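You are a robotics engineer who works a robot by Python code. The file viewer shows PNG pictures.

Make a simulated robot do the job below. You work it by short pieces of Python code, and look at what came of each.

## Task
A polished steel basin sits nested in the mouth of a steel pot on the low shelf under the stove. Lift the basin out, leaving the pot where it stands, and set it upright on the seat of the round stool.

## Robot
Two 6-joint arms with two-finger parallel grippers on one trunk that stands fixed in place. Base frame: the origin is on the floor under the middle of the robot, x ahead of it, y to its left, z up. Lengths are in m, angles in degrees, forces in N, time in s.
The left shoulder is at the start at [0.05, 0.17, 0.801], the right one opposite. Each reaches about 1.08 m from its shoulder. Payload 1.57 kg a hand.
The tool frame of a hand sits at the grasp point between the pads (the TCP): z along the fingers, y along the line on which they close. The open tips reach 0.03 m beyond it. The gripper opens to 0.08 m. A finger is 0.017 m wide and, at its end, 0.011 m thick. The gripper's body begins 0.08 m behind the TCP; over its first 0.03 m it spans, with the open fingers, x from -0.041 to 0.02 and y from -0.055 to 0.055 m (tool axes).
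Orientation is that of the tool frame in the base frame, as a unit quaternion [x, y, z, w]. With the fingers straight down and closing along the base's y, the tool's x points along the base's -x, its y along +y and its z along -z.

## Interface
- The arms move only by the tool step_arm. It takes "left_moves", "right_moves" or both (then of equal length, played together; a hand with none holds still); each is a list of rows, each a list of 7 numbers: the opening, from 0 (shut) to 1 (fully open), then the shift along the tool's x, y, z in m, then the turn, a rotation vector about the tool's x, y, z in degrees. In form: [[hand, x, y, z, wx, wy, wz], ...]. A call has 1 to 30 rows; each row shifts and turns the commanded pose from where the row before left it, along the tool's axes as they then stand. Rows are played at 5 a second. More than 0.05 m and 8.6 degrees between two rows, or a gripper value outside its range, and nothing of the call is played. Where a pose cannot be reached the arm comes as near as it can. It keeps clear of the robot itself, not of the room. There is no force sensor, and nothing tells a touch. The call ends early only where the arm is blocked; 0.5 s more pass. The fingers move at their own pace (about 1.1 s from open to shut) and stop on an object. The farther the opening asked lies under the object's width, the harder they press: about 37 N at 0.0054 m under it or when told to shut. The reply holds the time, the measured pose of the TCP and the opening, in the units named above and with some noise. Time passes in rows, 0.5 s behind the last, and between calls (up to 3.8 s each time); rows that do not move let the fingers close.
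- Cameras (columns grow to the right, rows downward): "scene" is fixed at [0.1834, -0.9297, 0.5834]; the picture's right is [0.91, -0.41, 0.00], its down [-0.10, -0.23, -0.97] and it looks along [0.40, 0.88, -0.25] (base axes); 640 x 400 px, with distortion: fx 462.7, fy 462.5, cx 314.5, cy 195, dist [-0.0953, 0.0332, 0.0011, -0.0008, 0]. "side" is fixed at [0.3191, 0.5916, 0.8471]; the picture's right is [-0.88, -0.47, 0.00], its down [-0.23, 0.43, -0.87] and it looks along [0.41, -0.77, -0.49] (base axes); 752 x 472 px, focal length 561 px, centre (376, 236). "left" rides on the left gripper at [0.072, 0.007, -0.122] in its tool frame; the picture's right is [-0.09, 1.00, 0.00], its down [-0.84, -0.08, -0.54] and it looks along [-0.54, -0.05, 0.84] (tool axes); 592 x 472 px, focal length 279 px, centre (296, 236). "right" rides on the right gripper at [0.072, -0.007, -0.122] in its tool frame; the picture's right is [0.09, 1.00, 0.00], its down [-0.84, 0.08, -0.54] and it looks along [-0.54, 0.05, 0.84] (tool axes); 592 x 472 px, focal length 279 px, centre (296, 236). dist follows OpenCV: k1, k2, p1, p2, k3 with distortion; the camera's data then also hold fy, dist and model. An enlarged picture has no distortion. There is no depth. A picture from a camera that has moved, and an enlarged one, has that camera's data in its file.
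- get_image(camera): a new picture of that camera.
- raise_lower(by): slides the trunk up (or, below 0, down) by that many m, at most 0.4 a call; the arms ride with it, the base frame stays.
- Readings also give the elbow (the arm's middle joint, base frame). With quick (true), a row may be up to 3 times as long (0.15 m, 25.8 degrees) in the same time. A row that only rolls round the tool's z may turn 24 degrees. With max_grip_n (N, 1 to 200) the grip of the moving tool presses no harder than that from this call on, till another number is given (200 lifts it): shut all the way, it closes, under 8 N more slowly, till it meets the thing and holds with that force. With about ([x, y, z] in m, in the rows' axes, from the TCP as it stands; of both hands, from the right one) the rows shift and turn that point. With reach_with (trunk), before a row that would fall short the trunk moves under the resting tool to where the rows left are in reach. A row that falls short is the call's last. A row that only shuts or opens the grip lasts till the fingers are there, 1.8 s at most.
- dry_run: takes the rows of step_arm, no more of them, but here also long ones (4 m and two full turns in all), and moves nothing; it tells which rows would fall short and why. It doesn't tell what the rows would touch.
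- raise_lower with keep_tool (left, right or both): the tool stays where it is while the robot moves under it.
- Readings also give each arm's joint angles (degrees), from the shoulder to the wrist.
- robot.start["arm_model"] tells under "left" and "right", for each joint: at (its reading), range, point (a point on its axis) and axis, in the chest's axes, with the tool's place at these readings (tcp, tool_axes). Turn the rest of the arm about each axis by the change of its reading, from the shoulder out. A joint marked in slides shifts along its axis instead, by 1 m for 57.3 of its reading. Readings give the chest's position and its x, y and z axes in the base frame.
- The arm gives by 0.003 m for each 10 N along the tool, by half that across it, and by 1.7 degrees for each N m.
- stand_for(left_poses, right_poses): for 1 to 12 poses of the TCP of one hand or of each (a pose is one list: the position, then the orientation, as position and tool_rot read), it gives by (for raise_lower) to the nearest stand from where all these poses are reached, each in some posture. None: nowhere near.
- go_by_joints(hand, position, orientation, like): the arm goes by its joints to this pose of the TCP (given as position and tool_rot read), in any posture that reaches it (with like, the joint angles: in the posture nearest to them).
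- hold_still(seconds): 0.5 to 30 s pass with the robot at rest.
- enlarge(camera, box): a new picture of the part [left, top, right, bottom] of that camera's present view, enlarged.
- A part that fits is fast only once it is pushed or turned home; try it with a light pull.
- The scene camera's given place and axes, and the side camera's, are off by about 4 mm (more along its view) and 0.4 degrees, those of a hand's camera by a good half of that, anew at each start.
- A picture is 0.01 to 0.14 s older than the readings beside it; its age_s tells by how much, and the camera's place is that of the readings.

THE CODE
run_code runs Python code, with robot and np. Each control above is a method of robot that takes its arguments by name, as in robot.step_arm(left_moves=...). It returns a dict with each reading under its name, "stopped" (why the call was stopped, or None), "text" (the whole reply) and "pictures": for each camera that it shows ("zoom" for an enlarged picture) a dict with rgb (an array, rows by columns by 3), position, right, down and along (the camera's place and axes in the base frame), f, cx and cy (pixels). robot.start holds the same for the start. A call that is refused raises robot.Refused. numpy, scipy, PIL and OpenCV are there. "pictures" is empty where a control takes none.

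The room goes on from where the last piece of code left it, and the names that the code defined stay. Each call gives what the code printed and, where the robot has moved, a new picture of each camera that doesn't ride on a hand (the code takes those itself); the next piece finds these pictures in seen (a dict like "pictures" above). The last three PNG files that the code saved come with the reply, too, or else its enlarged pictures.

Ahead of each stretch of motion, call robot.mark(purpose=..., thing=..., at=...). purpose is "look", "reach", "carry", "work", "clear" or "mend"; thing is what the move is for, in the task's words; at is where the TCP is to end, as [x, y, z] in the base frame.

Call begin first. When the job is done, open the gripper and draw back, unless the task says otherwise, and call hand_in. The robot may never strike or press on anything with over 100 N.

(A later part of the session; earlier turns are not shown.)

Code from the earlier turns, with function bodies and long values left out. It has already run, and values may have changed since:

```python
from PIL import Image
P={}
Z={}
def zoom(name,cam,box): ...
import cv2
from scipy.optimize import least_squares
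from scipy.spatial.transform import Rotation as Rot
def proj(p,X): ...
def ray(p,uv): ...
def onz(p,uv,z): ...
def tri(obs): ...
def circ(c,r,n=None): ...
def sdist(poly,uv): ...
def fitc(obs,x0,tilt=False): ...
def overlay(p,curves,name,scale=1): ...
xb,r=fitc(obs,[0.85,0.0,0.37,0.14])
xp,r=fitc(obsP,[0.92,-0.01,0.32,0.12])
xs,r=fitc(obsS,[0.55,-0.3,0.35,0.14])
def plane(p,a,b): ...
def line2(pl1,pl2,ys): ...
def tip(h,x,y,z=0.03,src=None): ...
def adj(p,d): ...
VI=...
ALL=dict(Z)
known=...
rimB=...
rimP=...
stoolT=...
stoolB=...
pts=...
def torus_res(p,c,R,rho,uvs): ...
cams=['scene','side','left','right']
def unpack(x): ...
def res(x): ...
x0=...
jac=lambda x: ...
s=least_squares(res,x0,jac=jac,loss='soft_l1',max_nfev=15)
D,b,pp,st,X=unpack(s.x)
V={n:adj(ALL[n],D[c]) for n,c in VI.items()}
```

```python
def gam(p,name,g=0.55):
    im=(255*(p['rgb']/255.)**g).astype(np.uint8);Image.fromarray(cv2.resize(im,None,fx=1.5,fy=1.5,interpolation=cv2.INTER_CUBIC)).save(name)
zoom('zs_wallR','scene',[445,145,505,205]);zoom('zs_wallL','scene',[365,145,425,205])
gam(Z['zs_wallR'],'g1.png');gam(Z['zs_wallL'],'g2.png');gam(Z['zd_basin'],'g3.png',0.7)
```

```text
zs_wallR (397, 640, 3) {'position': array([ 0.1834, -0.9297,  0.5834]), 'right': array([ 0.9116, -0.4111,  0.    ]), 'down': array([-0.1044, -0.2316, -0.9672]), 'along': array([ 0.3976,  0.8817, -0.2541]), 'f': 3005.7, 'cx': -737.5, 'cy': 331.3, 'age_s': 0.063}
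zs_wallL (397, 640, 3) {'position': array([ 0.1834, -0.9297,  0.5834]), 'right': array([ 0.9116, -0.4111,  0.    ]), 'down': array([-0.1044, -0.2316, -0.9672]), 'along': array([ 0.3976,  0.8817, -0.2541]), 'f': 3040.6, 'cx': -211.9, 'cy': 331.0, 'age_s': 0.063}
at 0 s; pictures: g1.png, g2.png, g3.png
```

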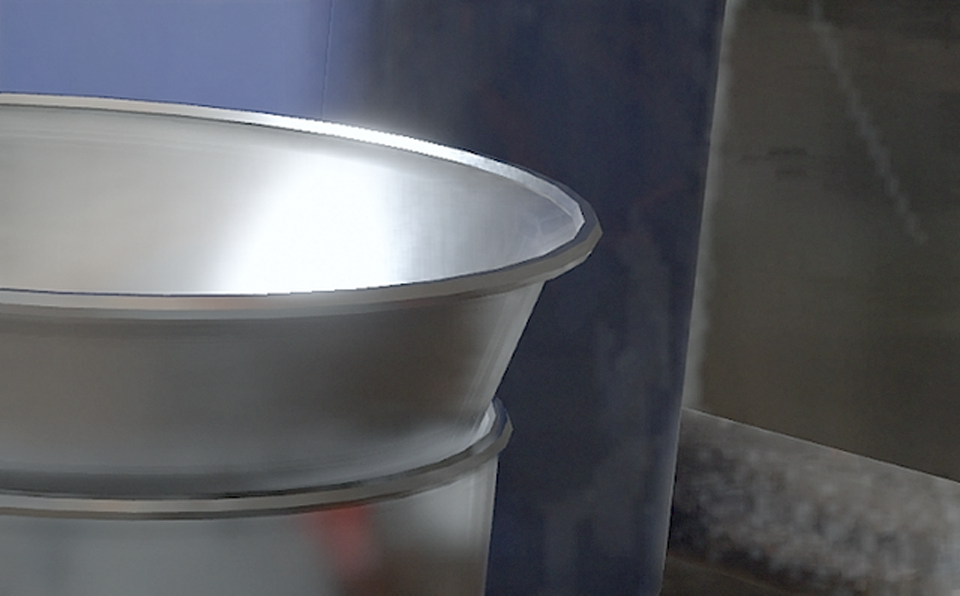

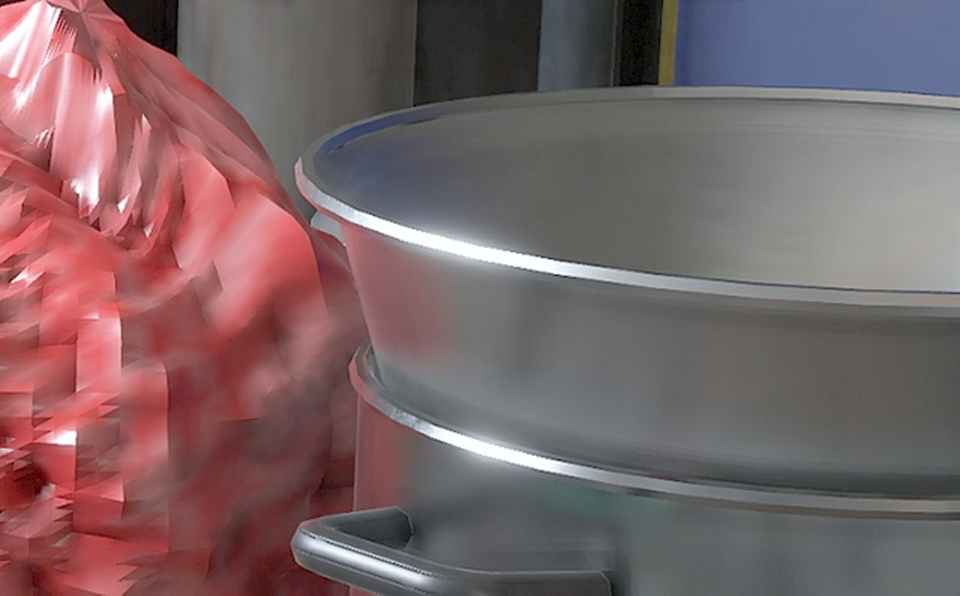

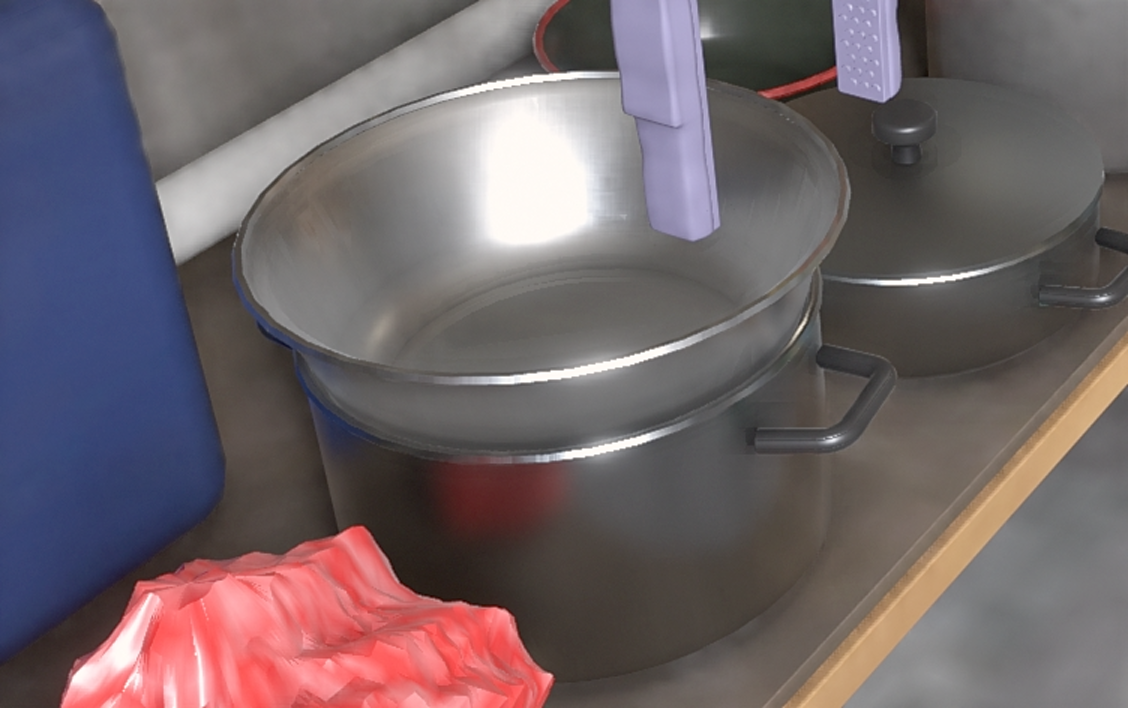

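```python
for n in ['zs_wallR','zs_wallL']: V[n]=adj(Z[n],D['scene'])
def rz(p,uv):
    d=ray(p,uv);o=p['position'];t=((b[:2]-o[:2])@d[:2])/(d[:2]@d[:2]);X=o+t*d
    return np.round([np.linalg.norm(X[:2]-b[:2]),X[2]],4)
for uv in [(602,233),(545,284),(520,338),(493,398),(511,428),(498,460),(581,215)]: print('R',uv,rz(V['zs_wallR'],np.array(uv)/1.5))
for uv in [(295,172),(340,225),(355,285),(371,345),(349,370),(356,400),(313,165)]: print('L',uv,rz(V['zs_wallL'],np.array(uv)/1.5))
# floor circle
fl={'zd_basin':np.array([(590,268),(470,292),(410,335),(700,281)])/1.5,'zl_basin':np.array([(520,470),(440,457),(600,455),(660,410),(678,370)])/1.5}
def rf(x):
    o=[]
    for n,u in fl.items(): o+=torus_res(V[n],np.r_[b[:2],x[0]],x[1],0,u)
    return np.array(o)
sf=least_squares(rf,[0.27,0.08],jac=lambda x:np.array([(rf(x+e*1e-4)-rf(x-e*1e-4))/2e-4 for e in np.eye(2)]).T);print(sf.x,sf.fun)
overlay(V['zd_basin'],[circ(np.r_[b[:2],sf.x[0]],sf.x[1]),circ(b[:3],b[3])],'o1.png',1.5)
overlay(V['zl_basin'],[circ(np.r_[b[:2],sf.x[0]],sf.x[1]),circ(b[:3],b[3])],'o2.png',1.5)
```

```text
R (602, 233) [0.1377 0.354 ]
R (545, 284) [0.1256 0.3399]
R (520, 338) [0.121  0.3256]
R (493, 398) [0.1161 0.3096]
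R (511, 428) [0.121  0.3023]
R (498, 460) [0.1187 0.2937]
R (581, 215) [0.1324 0.358 ]
L (295, 172) [0.1363 0.3545]
L (340, 225) [0.1243 0.3406]
L (355, 285) [0.1198 0.3247]
L (371, 345) [0.115  0.3088]
L (349, 370) [0.1204 0.302 ]
L (356, 400) [0.1183 0.2939]
L (313, 165) [0.1318 0.3563]
[0.2666 0.089 ] [-0.9714  1.7602  0.215  -0.2298 -0.3847  0.048  -0.5342 -0.1076  0.2752]
at 0 s; pictures: o1.png, o2.png
```

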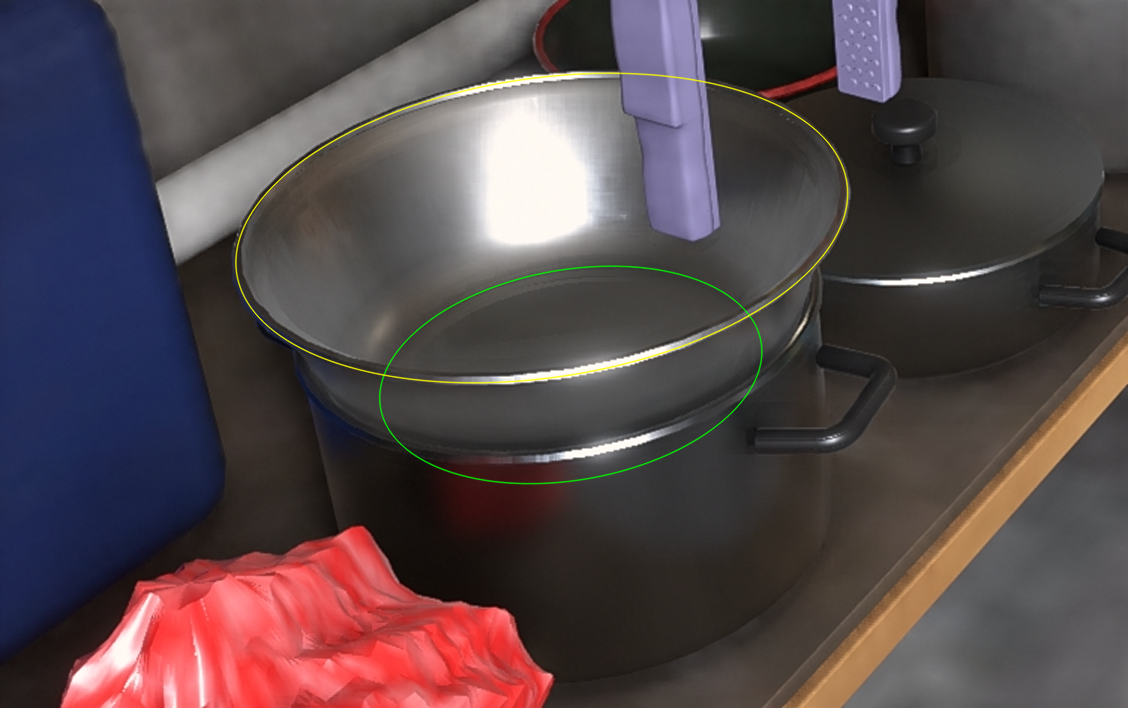

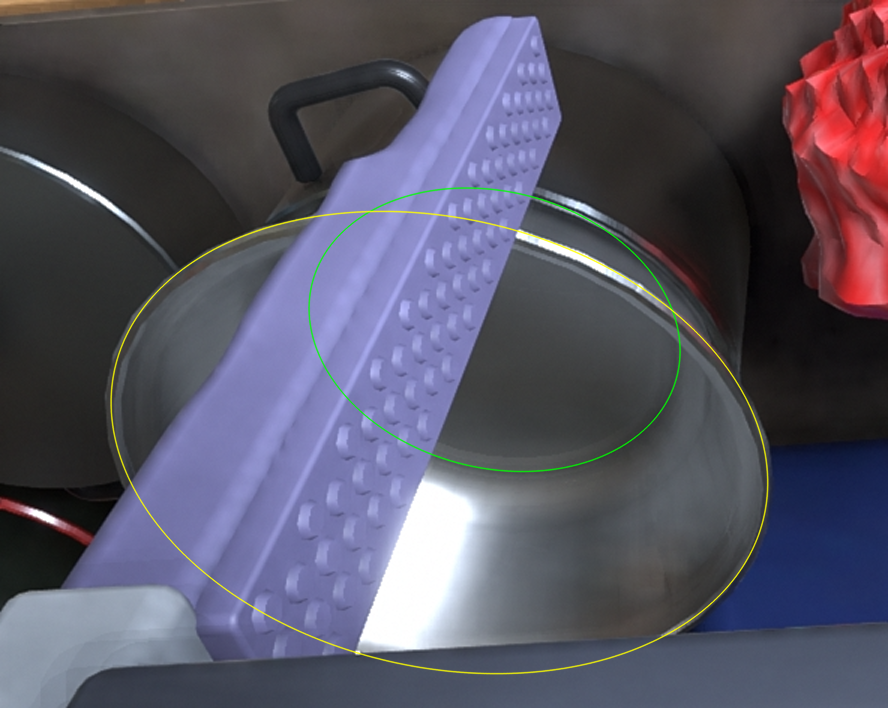

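```python
def toolR(psi,tilt):
    ps,t=np.radians(psi),np.radians(tilt)
    er=np.array([np.cos(ps),np.sin(ps),0]);ez=np.array([0,0,1.])
    z=-np.sin(t)*er-np.cos(t)*ez
    x=np.array([np.sin(ps),-np.cos(ps),0])
    return Rot.from_matrix(np.c_[x,np.cross(z,x),z])
def er(psi): return np.array([np.cos(np.radians(psi)),np.sin(np.radians(psi)),0])
PSI,TILT=188,27
Rg=toolR(PSI,TILT)
G=np.r_[b[:2],0]+0.1285*er(PSI)+[0,0,0.3471]
Rp=toolR(226,TILT)
Pl=np.r_[st[:2],0]+0.1285*er(226)+[0,0,0.3471+0.036]
print(G,Rg.as_matrix(),Pl)
for pos,R in((G,Rg),(Pl,Rp)):
    print(robot.stand_for(right_poses=[list(pos)+list(R.as_quat())])['text'])
robot.mark(purpose='reach',thing='polished steel basin',at=[float(v) for v in G])
r=robot.raise_lower(by=-0.21);print(r['text']);cur=r
```

```text
[ 0.8032 -0.0325  0.3471] [[-0.1392  0.8823  0.4496]
 [ 0.9903  0.124   0.0632]
 [-0.      0.454  -0.891 ]] [ 0.4498 -0.3684  0.3831]
by: None
by: None
clock: 2.7
left_position: [0.6508, 0.1698, 0.3693]
left_tool_rot: [0.0, 1.0, 0.0, 0.0]
left_gripper_width: 0.0799
left_joint angles: [0.0, 0.0, 5.5, 6.0, 0.0, -90.0, 0.0]
left_elbow: [0.5471, 0.1676, 0.5897]
right_position: [0.4828, -0.3622, 0.3702]
right_tool_rot: [0.0, 1.0, 0.0, 0.0]
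right_gripper_width: 0.0799
right_joint angles: [23.9, 0.0, 2.1, 2.1, 0.0, -90.0, -23.9]
right_elbow: [0.3902, -0.3228, 0.5921]
trunk travel left (down, up): [-0.096, 0.874]
chest position: [0.0001, -0.0014, 0.5893]
chest axes: [[1.0, 0.0, -0.0004], [0.0, 1.0, 0.0003], [0.0004, -0.0003, 1.0]]
at 3 s; pictures: scene, side
```

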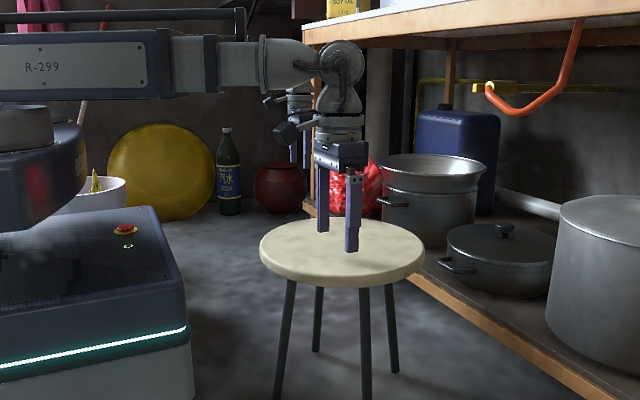

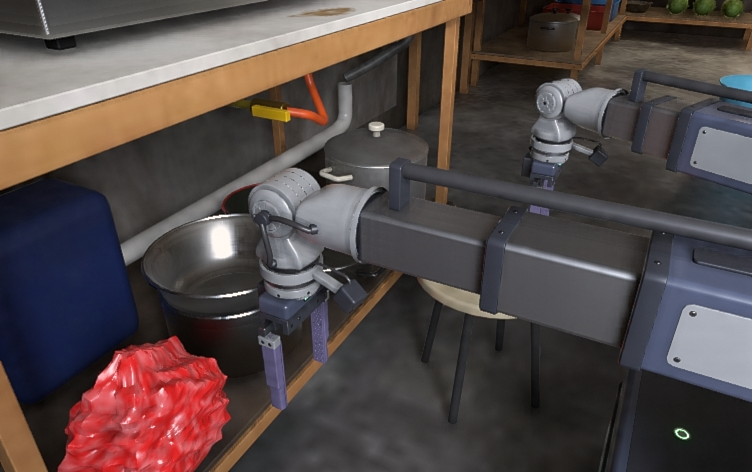

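```python
from scipy.spatial.transform import Slerp
L=0.22
def pose(r,h='right'): return np.array(r[h+'_position'],float),Rot.from_quat(r[h+'_tool_rot'])
def wrist(p,R): return p-R.apply([0,0,L])
def rows_for(p0,R0,poses,grip):
    rows=[];p,R=p0,R0
    for i,(q,S) in enumerate(poses):
        g=grip[i] if hasattr(grip,'__len__') else grip
        rows.append([float(g)]+[float(v) for v in R.inv().apply(q-p)]+[float(v) for v in (R.inv()*S).as_rotvec(degrees=True)])
        p,R=q,S
    return rows
def ease(n):
    t=np.arange(1,n+1)/n
    return 0.45*t+0.55*(0.5-0.5*np.cos(np.pi*t))
def sweep(p0,R0,Wxy,R1,n,ctrl=None,rot_end=1.0):
    W0=wrist(p0,R0);W1=np.r_[Wxy,W0[2]];C=(W0+W1)/2 if ctrl is None else np.r_[ctrl,W0[2]]
    sl=Slerp([0,1],Rot.concatenate([R0,R1]));out=[]
    for s in ease(n):
        W=(1-s)**2*W0+2*s*(1-s)*C+s*s*W1;R=sl(min(1,s/rot_end))
        out.append((W+R.apply([0,0,L]),R))
    return out
p0,R0=pose(cur)
Wg=wrist(G,Rg);Wp=wrist(Pl,Rp);print(Wg,Wp)
path=sweep(p0,R0,Wg[:2],Rg,18,ctrl=[0.52,-0.10],rot_end=0.9)
rows=rows_for(p0,R0,path,1.0)
print(np.round([[np.linalg.norm(r[1:4]),np.linalg.norm(r[4:])] for r in rows],3).T)
for q,S in path:
    tp=[q+S.apply([0,y,0.03]) for y in(0.04,0.051,-0.04,-0.051)]
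    print(np.round(q,3),[ (round(float(np.linalg.norm(t[:2]-b[:2])),3),round(float(t[2]),3)) for t in tp])
print(robot.dry_run(right_moves=rows)['text'])
path2=sweep(*path[-1],Wp[:2],Rp,12)
print(robot.dry_run(right_moves=rows_for(p0,R0,path+path2,1.0))['text'])
```

```text
[ 0.7043 -0.0464  0.5431] [ 0.3804 -0.4403  0.5791]
[[0.018 0.023 0.027 0.031 0.033 0.035 0.035 0.036 0.035 0.034 0.032 0.03  0.028 0.026 0.023 0.018 0.014 0.011]
 [2.774 3.557 4.304 4.992 5.6   6.111 6.508 6.78  6.918 6.918 6.78  6.508 6.111 5.6   4.992 1.126 0.    0.   ]]
[ 0.488 -0.344  0.37 ] [(0.527, 0.341), (0.521, 0.341), (0.578, 0.34), (0.585, 0.34)]
[ 0.494 -0.322  0.37 ] [(0.507, 0.342), (0.501, 0.342), (0.56, 0.339), (0.567, 0.339)]
[ 0.503 -0.296  0.371] [(0.484, 0.343), (0.477, 0.343), (0.538, 0.339), (0.546, 0.338)]
[ 0.514 -0.268  0.371] [(0.457, 0.344), (0.449, 0.345), (0.514, 0.338), (0.522, 0.337)]
[ 0.528 -0.238  0.372] [(0.427, 0.347), (0.42, 0.348), (0.487, 0.338), (0.496, 0.337)]
[ 0.545 -0.208  0.373] [(0.396, 0.349), (0.388, 0.351), (0.458, 0.338), (0.467, 0.336)]
[ 0.565 -0.178  0.375] [(0.363, 0.352), (0.355, 0.354), (0.428, 0.338), (0.437, 0.336)]
[ 0.587 -0.15   0.376] [(0.33, 0.356), (0.321, 0.359), (0.397, 0.339), (0.406, 0.336)]
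[ 0.611 -0.125  0.379] [(0.296, 0.36), (0.287, 0.363), (0.365, 0.339), (0.375, 0.337)]
[ 0.636 -0.103  0.381] [(0.263, 0.365), (0.254, 0.368), (0.333, 0.341), (0.343, 0.337)]
[ 0.663 -0.085  0.384] [(0.231, 0.369), (0.221, 0.373), (0.302, 0.342), (0.312, 0.338)]
[ 0.69  -0.071  0.386] [(0.2, 0.373), (0.19, 0.377), (0.272, 0.344), (0.282, 0.34)]
[ 0.716 -0.06   0.389] [(0.171, 0.378), (0.161, 0.382), (0.244, 0.345), (0.254, 0.341)]
[ 0.74  -0.052  0.391] [(0.145, 0.381), (0.135, 0.386), (0.217, 0.347), (0.227, 0.342)]
[ 0.763 -0.046  0.394] [(0.122, 0.385), (0.112, 0.39), (0.193, 0.349), (0.203, 0.344)]
[ 0.779 -0.041  0.394] [(0.104, 0.386), (0.094, 0.391), (0.175, 0.349), (0.185, 0.344)]
[ 0.793 -0.036  0.394] [(0.09, 0.386), (0.08, 0.391), (0.162, 0.349), (0.171, 0.344)]
[ 0.803 -0.033  0.394] [(0.079, 0.386), (0.069, 0.391), (0.151, 0.349), (0.16, 0.344)]
every row is in reach
right hand would fall short: row 24, 25, 27 (row 24: the arm can't take that pose from this posture; short by 0.018 m and 1.0 degrees; another posture of the arm reaches the last pose; with reach_with the robot looks for a place from which the rows are in reach)
at 3 s; pictures: scene, side
```

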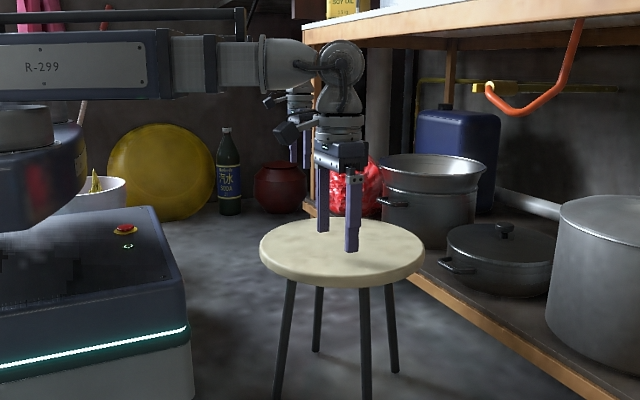

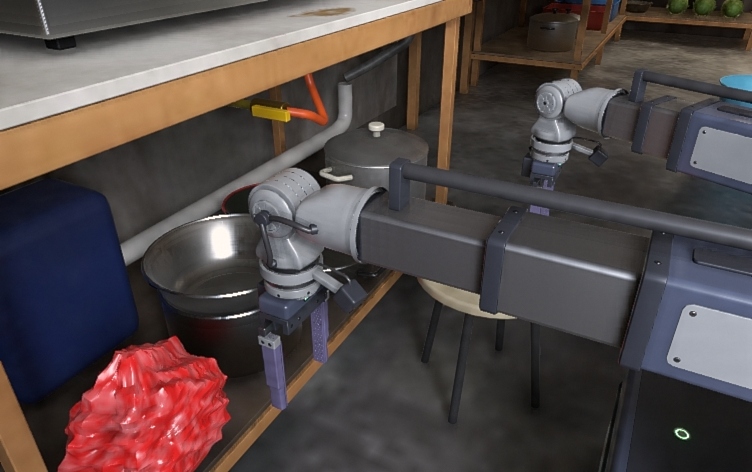

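```python
pa=sweep(p0,R0,Wg[:2],Rg,8,ctrl=[0.52,-0.10],rot_end=0.9)
print(robot.dry_run(right_moves=rows_for(p0,R0,pa,1.0))['text'])
def carry_path(pG,RG,psi0,psi1,c0,c1,n,tilt0=TILT,tilt1=TILT,ctrl=None,pw=1.0,rad=None):
    W0=wrist(pG,RG);rad=rad or np.linalg.norm(W0[:2]-c0);out=[]
    C=(c0+c1)/2 if ctrl is None else np.array(ctrl)
    for s in ease(n):
        c=(1-s)**2*c0+2*s*(1-s)*C+s*s*c1
        ps=psi0+(psi1-psi0)*s**pw;R=toolR(ps,tilt0+(tilt1-tilt0)*s)
        W=np.r_[c+rad*er(ps)[:2],W0[2]];out.append((W+R.apply([0,0,L]),R))
    return out
for psi1 in (226,232):
    pc=carry_path(*pa[-1],PSI,psi1,b[:2],st[:2],22)
    print(psi1,np.round([np.linalg.norm(wrist(*q)[:2]-[0.05,-0.17]) for q in pc],3))
    print(robot.dry_run(right_moves=rows_for(p0,R0,pa+pc,1.0))['text'])
```

```text
every row is in reach
226 [0.656 0.643 0.629 0.613 0.595 0.577 0.558 0.539 0.521 0.504 0.488 0.473 0.461 0.451 0.443 0.437 0.432 0.429 0.428 0.427 0.427 0.427]
every row is in reach
232 [0.656 0.643 0.629 0.613 0.596 0.578 0.56  0.542 0.525 0.509 0.495 0.483 0.472 0.464 0.458 0.454 0.451 0.45  0.449 0.449 0.45  0.451]
right hand would fall short: row 19, 20 (row 19: the arm can't take that pose from this posture; short by 0.01 m and 1.0 degrees; another posture of the arm reaches the last pose; with reach_with the robot looks for a place from which the rows are in reach)
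at 3 s; pictures: scene, side
```

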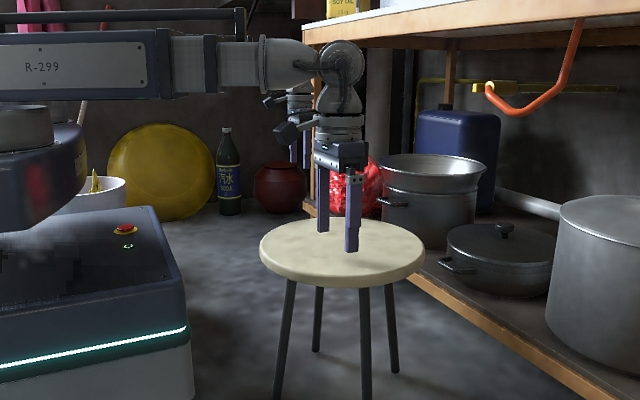

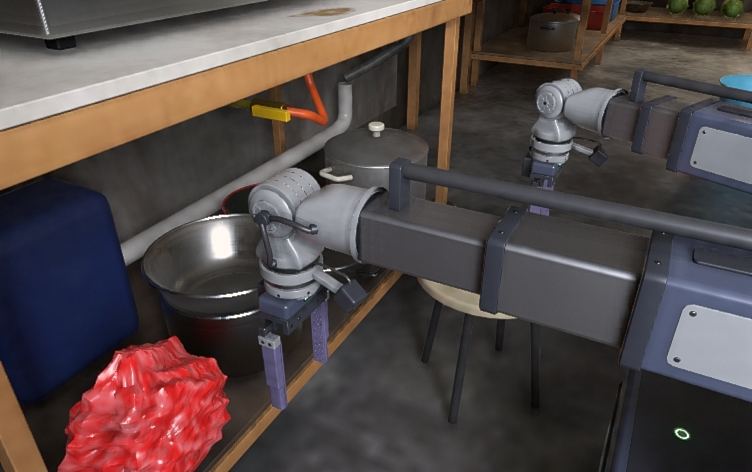

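```python
r=robot.step_arm(right_moves=rows);print(r['text']);cur=r
pre=robot.get_image(camera='right');pr=pre['pictures']['right']
V['pre']=adj(pr,np.zeros(6))
overlay(pr,[circ(b[:3],0.137),circ(pp[:3],0.1177)],'o1.png',2)
Image.fromarray(pr['rgb']).resize((1184,944),Image.BICUBIC).save('o2.png')
```

```text
clock: 6.7
left_position: [0.651, 0.1701, 0.3697]
left_tool_rot: [0.0, 1.0, 0.0, -0.001]
left_gripper_width: 0.0799
left_joint angles: [0.0, 0.0, 5.5, 6.0, 0.0, -90.0, 0.0]
left_elbow: [0.5493, 0.169, 0.5907]
right_position: [0.8047, -0.0346, 0.3942]
right_tool_rot: [0.638, 0.735, 0.173, 0.154]
right_gripper_width: 0.0799
right_joint angles: [-10.6, 0.0, 7.7, 7.7, -1.6, -63.2, 92.9]
right_elbow: [0.609, -0.069, 0.5915]
right joints allow a turn about the tool's z of: [80.0, -260.0]
trunk travel left (down, up): [-0.096, 0.874]
chest position: [0.0007, 0.0005, 0.5902]
chest axes: [[1.0, 0.0, -0.0006], [0.0, 1.0, -0.0002], [0.0006, 0.0002, 1.0]]
at 7 s; pictures: scene, side, o1.png, o2.png
```

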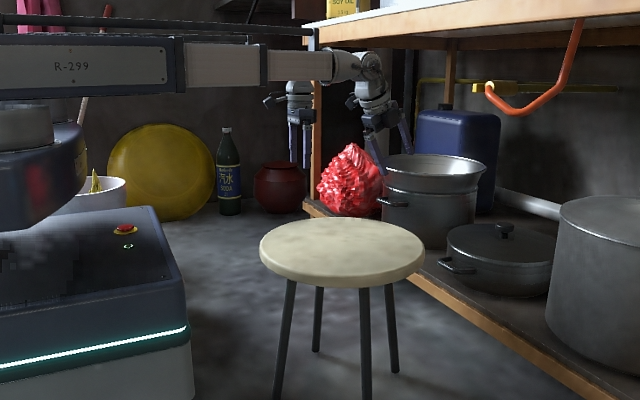

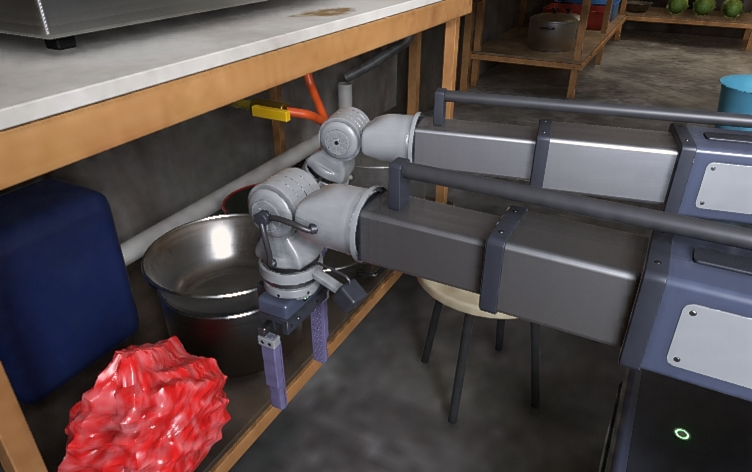

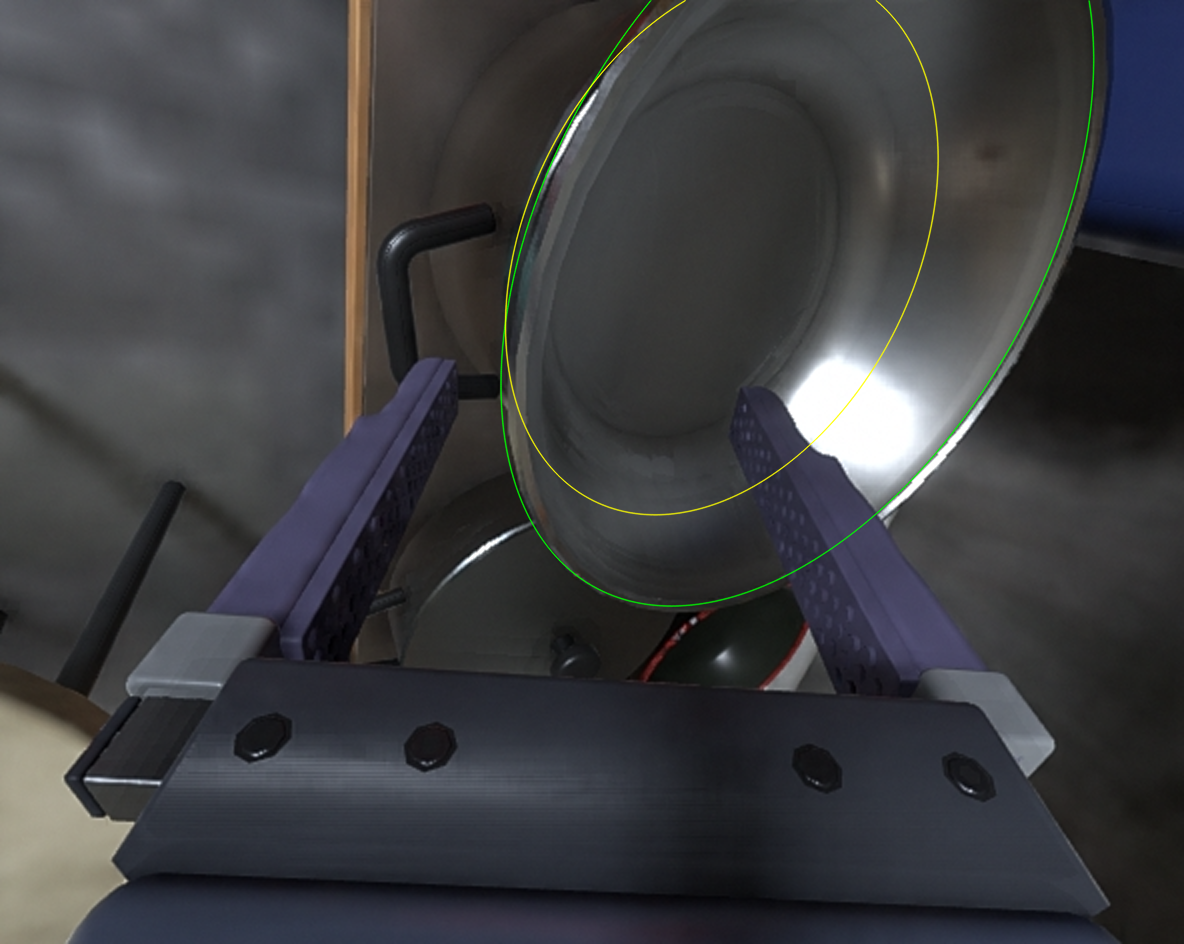

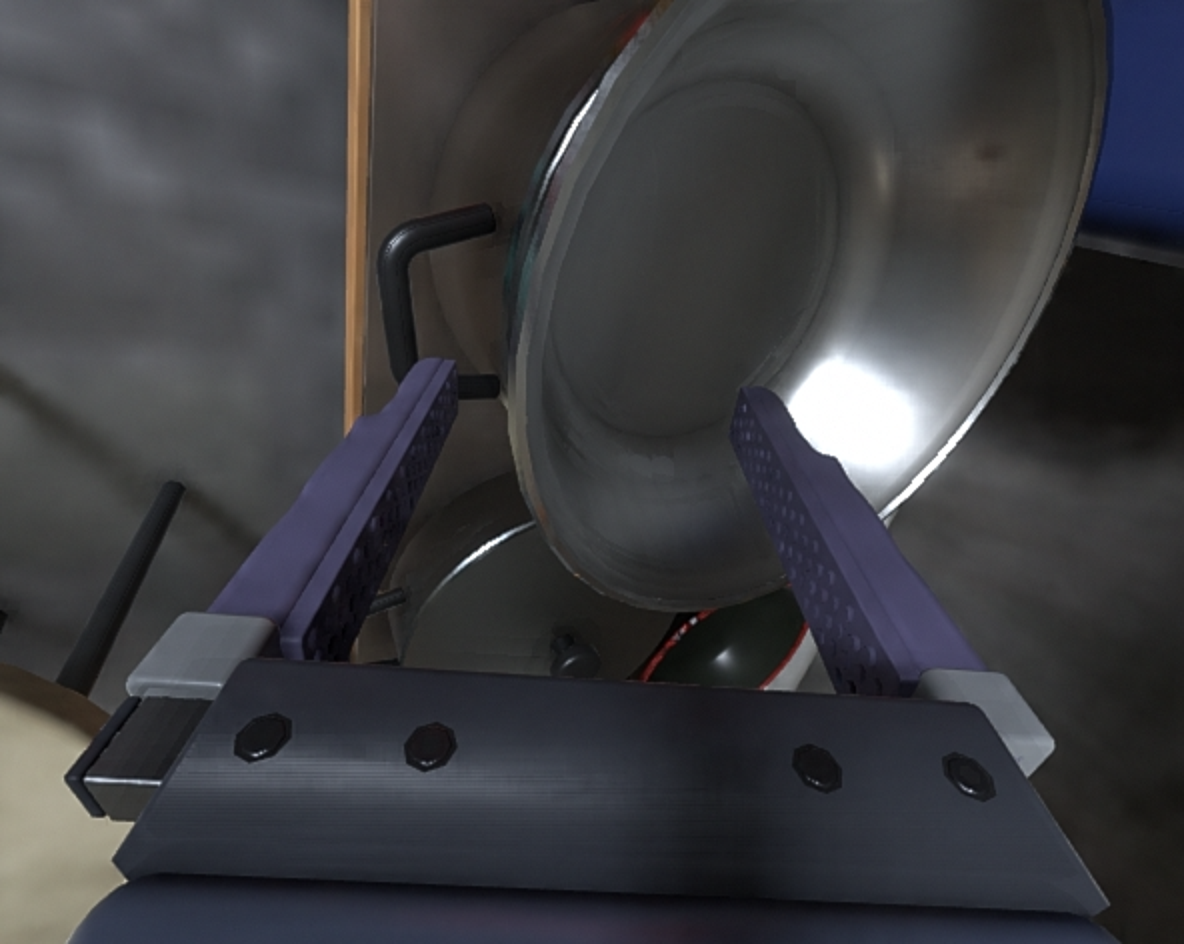

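```python
ALL['pre']=pr;VI['pre']='right'
RT={'right':Rot.from_quat(robot.start['right_tool_rot']),'pre':Rot.from_quat(pre['right_tool_rot']) if 'right_tool_rot' in pre else pose(cur)[1]}
print(pre['text'])
h=lambda L_:[((u+0.5)/2-0.5,(v+0.5)/2-0.5) for u,v in L_]
rimB['pre']=h([(508,400),(524,500),(570,573),(670,612),(760,594),(920,487),(1020,355),(1078,240),(1110,80),(660,3),(603,82),(547,200),(522,300)])
pts['h1']['pre']=h([(492,217)])[0];pts['h2']['pre']=h([(499,386)])[0]
srcpre=pre if 'right_position' in pre else cur
known+= [('pre',tip('right',0.0085,-0.04,src=srcpre),h([(455,361)])[0]),('pre',tip('right',0.0085,0.04,src=srcpre),h([(741,387)])[0]),
 ('pre',tip('right',-0.0085,-0.04,src=srcpre),h([(458,413)])[0]),('pre',tip('right',-0.0085,0.04,src=srcpre),h([(730,435)])[0])]
def camd(n,D):
    d=D[VI[n]]
    if n in RT and n!='right':
        Q=RT[n]*RT['right'].inv();d=np.r_[Q.apply(d[:3]),Q.apply(d[3:])]
    return d
def res(x):
    D,b,pp,s,X=unpack(x);V={n:adj(ALL[n],camd(n,D)) for n in VI};out=[]
    for c in cams:
        k=1 if c in('scene','side') else 0.6
        out+=list(D[c][:3]/(0.004*k))+list(D[c][3:]/(np.radians(0.35)*k))
    for n,Xk,uv in known:
        dep=(Xk-V[n]['position'])@V[n]['along'];out+=list((proj(V[n],Xk)[0]-uv)*dep/V[n]['f']/0.0015)
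    for n,u in rimB.items(): out+=torus_res(V[n],b[:3],b[3],b[4],u)
    for n,u in rimP.items(): out+=torus_res(V[n],pp[:3],pp[3],0.003,u)
    for n,u in stoolT.items(): out+=torus_res(V[n],s[:3]-[0,0,0.006],s[3]-0.006,0.006,u)
    for n,u in stoolB.items(): out+=torus_res(V[n],s[:3]-[0,0,s[4]-0.003],s[3]-0.003,0.003,u)
    for j,(k,o) in enumerate(pts.items()):
        for n,uv in o.items():
            dep=(X[j]-V[n]['position'])@V[n]['along'];out+=list((proj(V[n],X[j])[0]-uv)*dep/V[n]['f']/0.002)
    return np.array(out)
s=least_squares(res,s.x,jac=jac,loss='soft_l1',max_nfev=15)
D,b,pp,st,X=unpack(s.x)
for c in cams: print(c,D[c][:3],np.degrees(D[c][3:]))
print('basin',b,'pot',pp,'stool',st,X);print(np.round(s.fun,1))
V={n:adj(ALL[n],camd(n,D)) for n in VI}
line2(plane(V['zd_rail'],(0,304),(376,165)),plane(V['zs_rail2'],(0,112),(640,33)),[0.3,0,-0.3])
overlay(V['pre'],[circ(b[:3],b[3]+b[4]),circ(np.r_[b[:2],0.2666],0.089),circ(b[:3]+[0,0,-0.001],0.127)],'o1.png',2)
pc_,Rc_=pose(cur);print('r of TCP',np.linalg.norm(pc_[:2]-b[:2]),np.degrees(np.arctan2(*(pc_[:2]-b[:2])[::-1])))
```

```text
taken
scene [ 0.0031 -0.001  -0.0026] [-0.4363 -0.013  -0.3976]
side [ 0.004  -0.0002  0.001 ] [ 0.0444  0.1639 -0.18  ]
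left [-0.0001 -0.      0.0015] [-0.0372 -0.1655 -0.0121]
right [ 0.0017 -0.0022 -0.0042] [-0.0662 -0.1147  0.0489]
basin [ 0.9307 -0.0158  0.3553  0.1351  0.0015] pot [ 0.9307 -0.0159  0.304   0.1177] stool [ 0.5393 -0.2773  0.2993  0.1394  0.0199] [[ 0.8114 -0.0014  0.275 ]
 [ 0.8251 -0.0706  0.2738]
 [ 0.9156 -0.2858  0.2794]]
[ 0.8 -0.2 -0.7 -1.2 -0.  -1.1  1.  -0.   0.2  0.1  0.5 -0.5 -0.  -0.   0.6 -0.2 -0.8 -0.1  0.7 -0.9 -1.7 -0.3 -0.5  0.2 -0.   0.   0.1 -0.1  0.2
 -0.2  0.3 -0.2 -0.3  0.3 -0.5 -0.1 -0.7  0.  -0.5  0.2  0.2 -0.4 -0.5  0.4  0.1 -0.4  0.1 -0.   0.5 -0.  -0.4 -0.4  0.4  0.4 -0.8  0.3  0.2  0.4
  0.7  0.2  0.  -1.1 -0.4  0.5  0.  -0.2 -1.2 -0.   0.3 -0.1  0.4  0.2 -1.2  0.2 -0.4  0.7  0.7  0.2 -0.9  1.2 -1.3 -0.9  0.2  1.  -0.4 -0.4  0.7
 -2.  -0.8  0.1  0.6  0.9  0.2 -0.8  0.6  0.2  1.3 -0.6 -0.1  0.2 -0.1 -1.1  0.1  0.1  0.2 -0.1 -0.1  0.5  0.4 -0.2 -0.4 -0.8  0.2 -0.4  0.4  1.1
 -0.7 -0.1  0.9 -0.5 -0.1 -0.2  0.2  0.1  1.   0.1  0.2  0.3  0.   1.3 -0.2 -0.9  0.1  0.  -0.1  0.4  0.  -1.7  0.6 -0.5 -0.7  0.1 -0.3  0.2  0.1
  0.  -0.1  0.2 -1.1 -0.2 -0.1  1.1  0.2 -0.1 -0.6  0.2 -0.  -0.2 -0.5  0.5 -0.9 -0.3 -0.6  0.4 -0.1 -0.  -0.2  0.3 -0.1 -0.1 -0.1  0.1]
[0.7772 0.3    0.6593]
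[0.7732 0.     0.6588]
[ 0.7692 -0.3     0.6583]
r of TCP 0.12735738033904423 -171.52128907618612
at 7 s; pictures: o1.png
```

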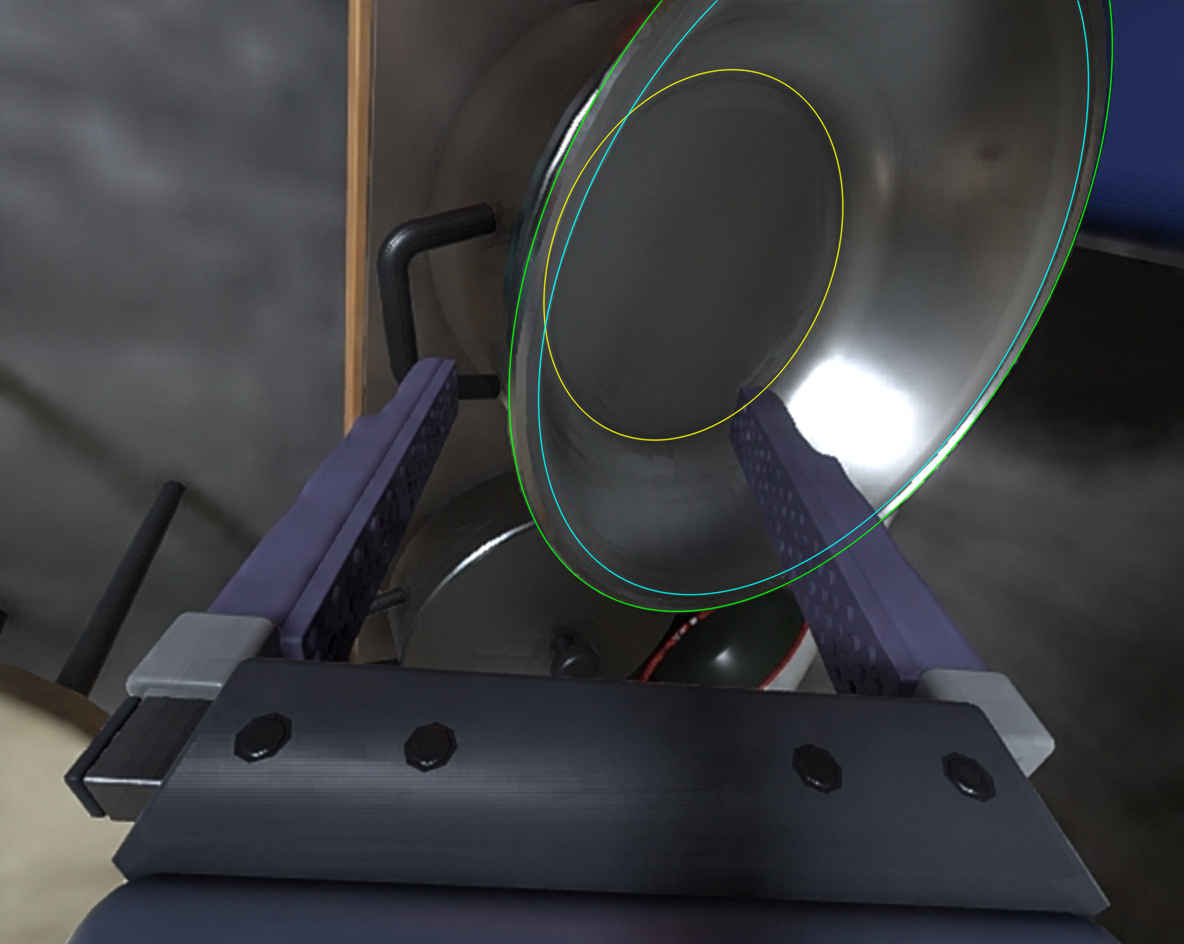

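```python
r=robot.raise_lower(by=-0.047);print(r['text']);cur=r
def handview(name):
    g=robot.get_image(camera='right')['pictures']['right']
    Q=pose(cur)[1]*RT['right'].inv();d=D['right']
    V[name]=adj(g,np.r_[Q.apply(d[:3]),Q.apply(d[3:])]);return V[name]
g=handview('down')
pc_,Rc_=pose(cur)
mid=np.array([pc_+Rc_.apply([0,0,z]) for z in np.linspace(-0.04,0.03,10)])
overlay(g,[circ(b[:3],b[3]+b[4]),mid],'o1.png',2)
z=robot.enlarge(camera='scene',box=[350,130,450,215])['pictures']['zoom'];gam(z,'o2.png',0.6)
```

```text
clock: 7.8
left_position: [0.6505, 0.17, 0.3221]
left_tool_rot: [0.0, 1.0, 0.0, -0.001]
left_gripper_width: 0.0799
left_joint angles: [0.0, 0.0, 5.5, 6.0, 0.0, -90.0, 0.0]
left_elbow: [0.5502, 0.1688, 0.5439]
right_position: [0.8047, -0.0333, 0.3459]
right_tool_rot: [0.637, 0.734, 0.175, 0.154]
right_gripper_width: 0.0799
right_joint angles: [-10.6, 0.0, 7.6, 7.6, -1.6, -63.0, 93.0]
right_elbow: [0.6051, -0.0651, 0.5449]
trunk travel left (down, up): [-0.049, 0.921]
chest position: [0.0008, 0.0004, 0.5428]
chest axes: [[1.0, 0.0, -0.0006], [0.0, 1.0, -0.0002], [0.0006, 0.0002, 1.0]]
at 8 s; pictures: scene, side, o1.png, o2.png
```

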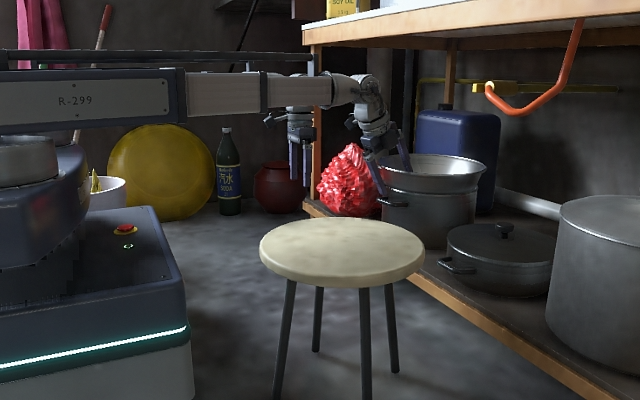

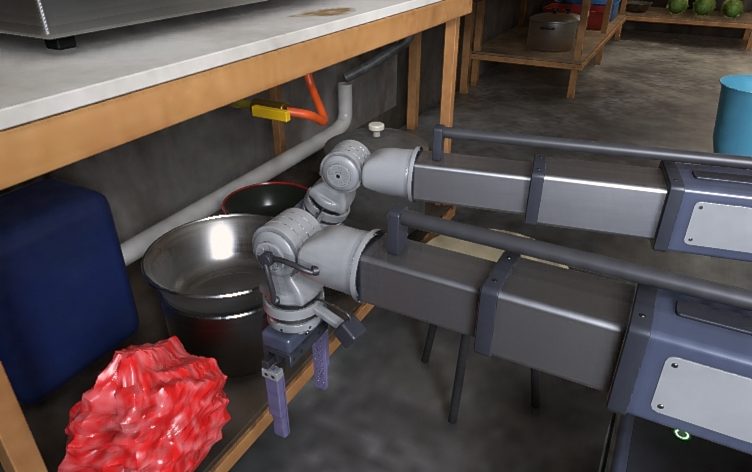

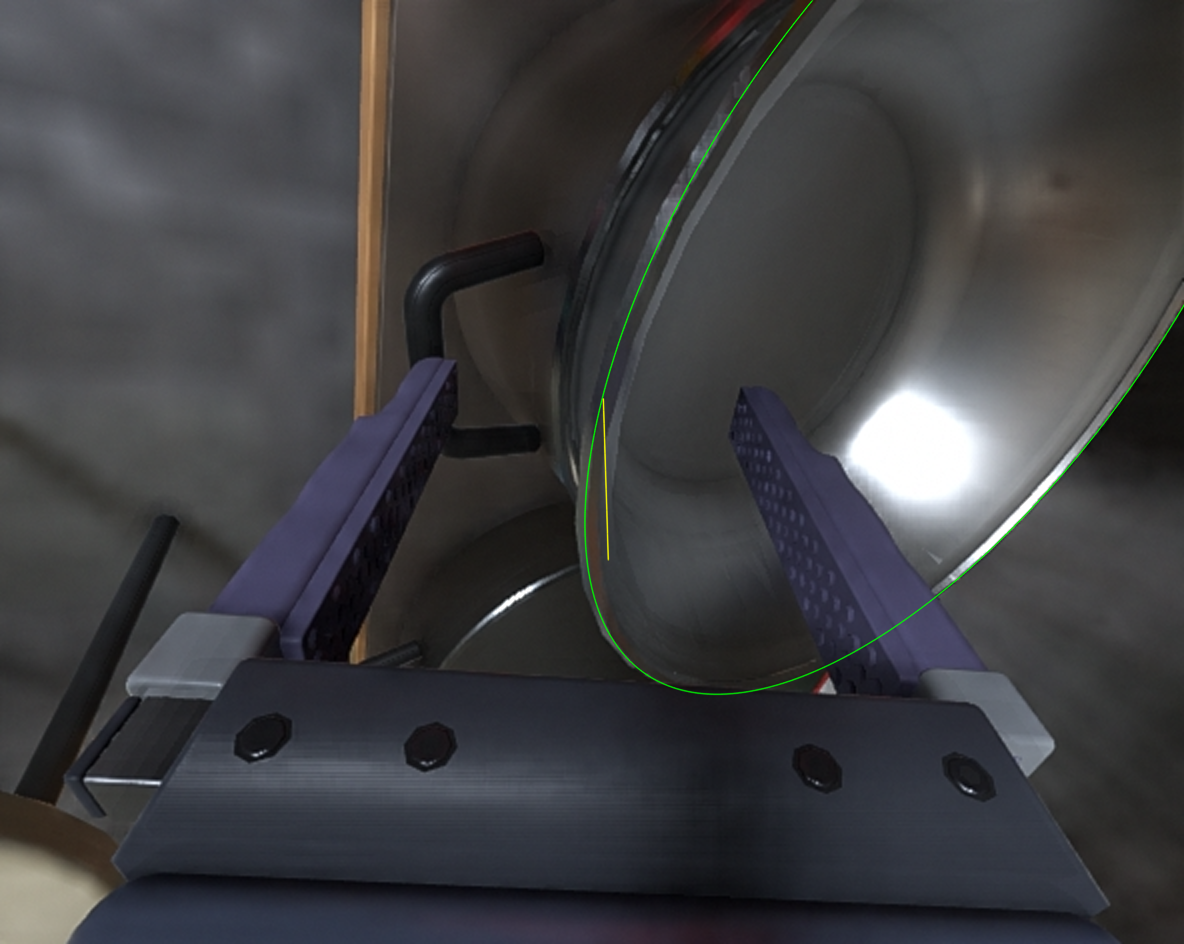

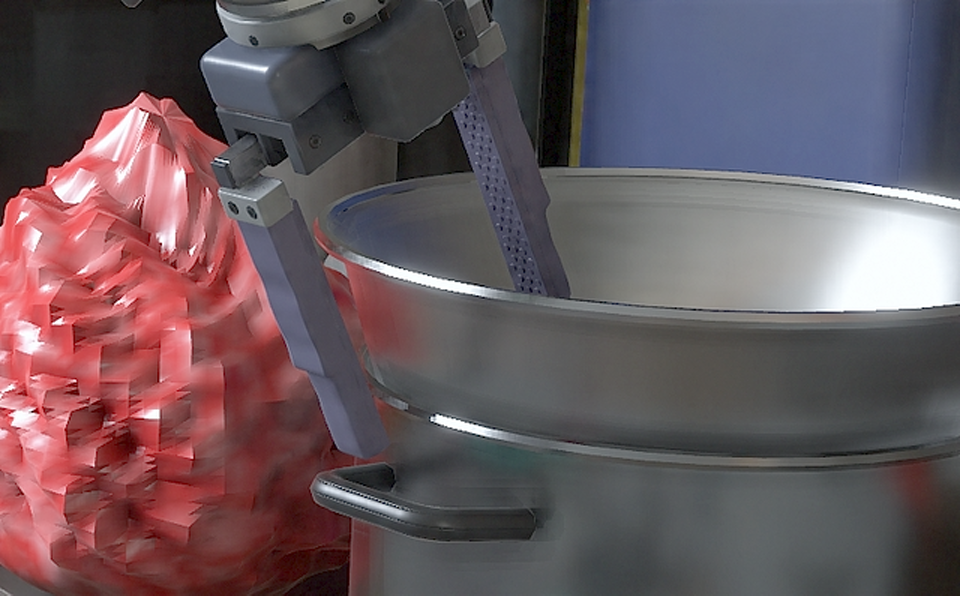

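```python
r=robot.step_arm(right_moves=[[0,0,0,0,0,0,0]]);print(r['text']);cur=r
g=handview('shut')
overlay(g,[circ(b[:3],b[3]+b[4])],'o1.png',2)
z=adj(robot.enlarge(camera='scene',box=[360,130,520,250])['pictures']['zoom'],D['scene'])
overlay(z,[circ(b[:3],b[3]+b[4]),circ(pp[:3],pp[3]+0.003)],'o2.png',1.5)
```

```text
clock: 9.4
left_position: [0.6506, 0.1698, 0.3221]
left_tool_rot: [0.0, 1.0, 0.0, -0.001]
left_gripper_width: 0.0799
left_joint angles: [0.0, 0.0, 5.5, 6.0, 0.0, -90.0, 0.0]
left_elbow: [0.5502, 0.1688, 0.5439]
right_position: [0.8059, -0.0349, 0.3463]
right_tool_rot: [0.644, 0.729, 0.175, 0.152]
right_gripper_width: 0.0081
right_joint angles: [-10.5, 0.0, 7.7, 7.7, -1.5, -63.2, 93.8]
right_elbow: [0.6081, -0.0674, 0.545]
right joints allow a turn about the tool's z of: [80.0, -260.0]
trunk travel left (down, up): [-0.049, 0.921]
chest position: [0.0009, 0.0003, 0.5428]
chest axes: [[1.0, -0.0002, -0.0007], [0.0002, 1.0, -0.0001], [0.0007, 0.0001, 1.0]]
at 9 s; pictures: scene, side, o1.png, o2.png
```

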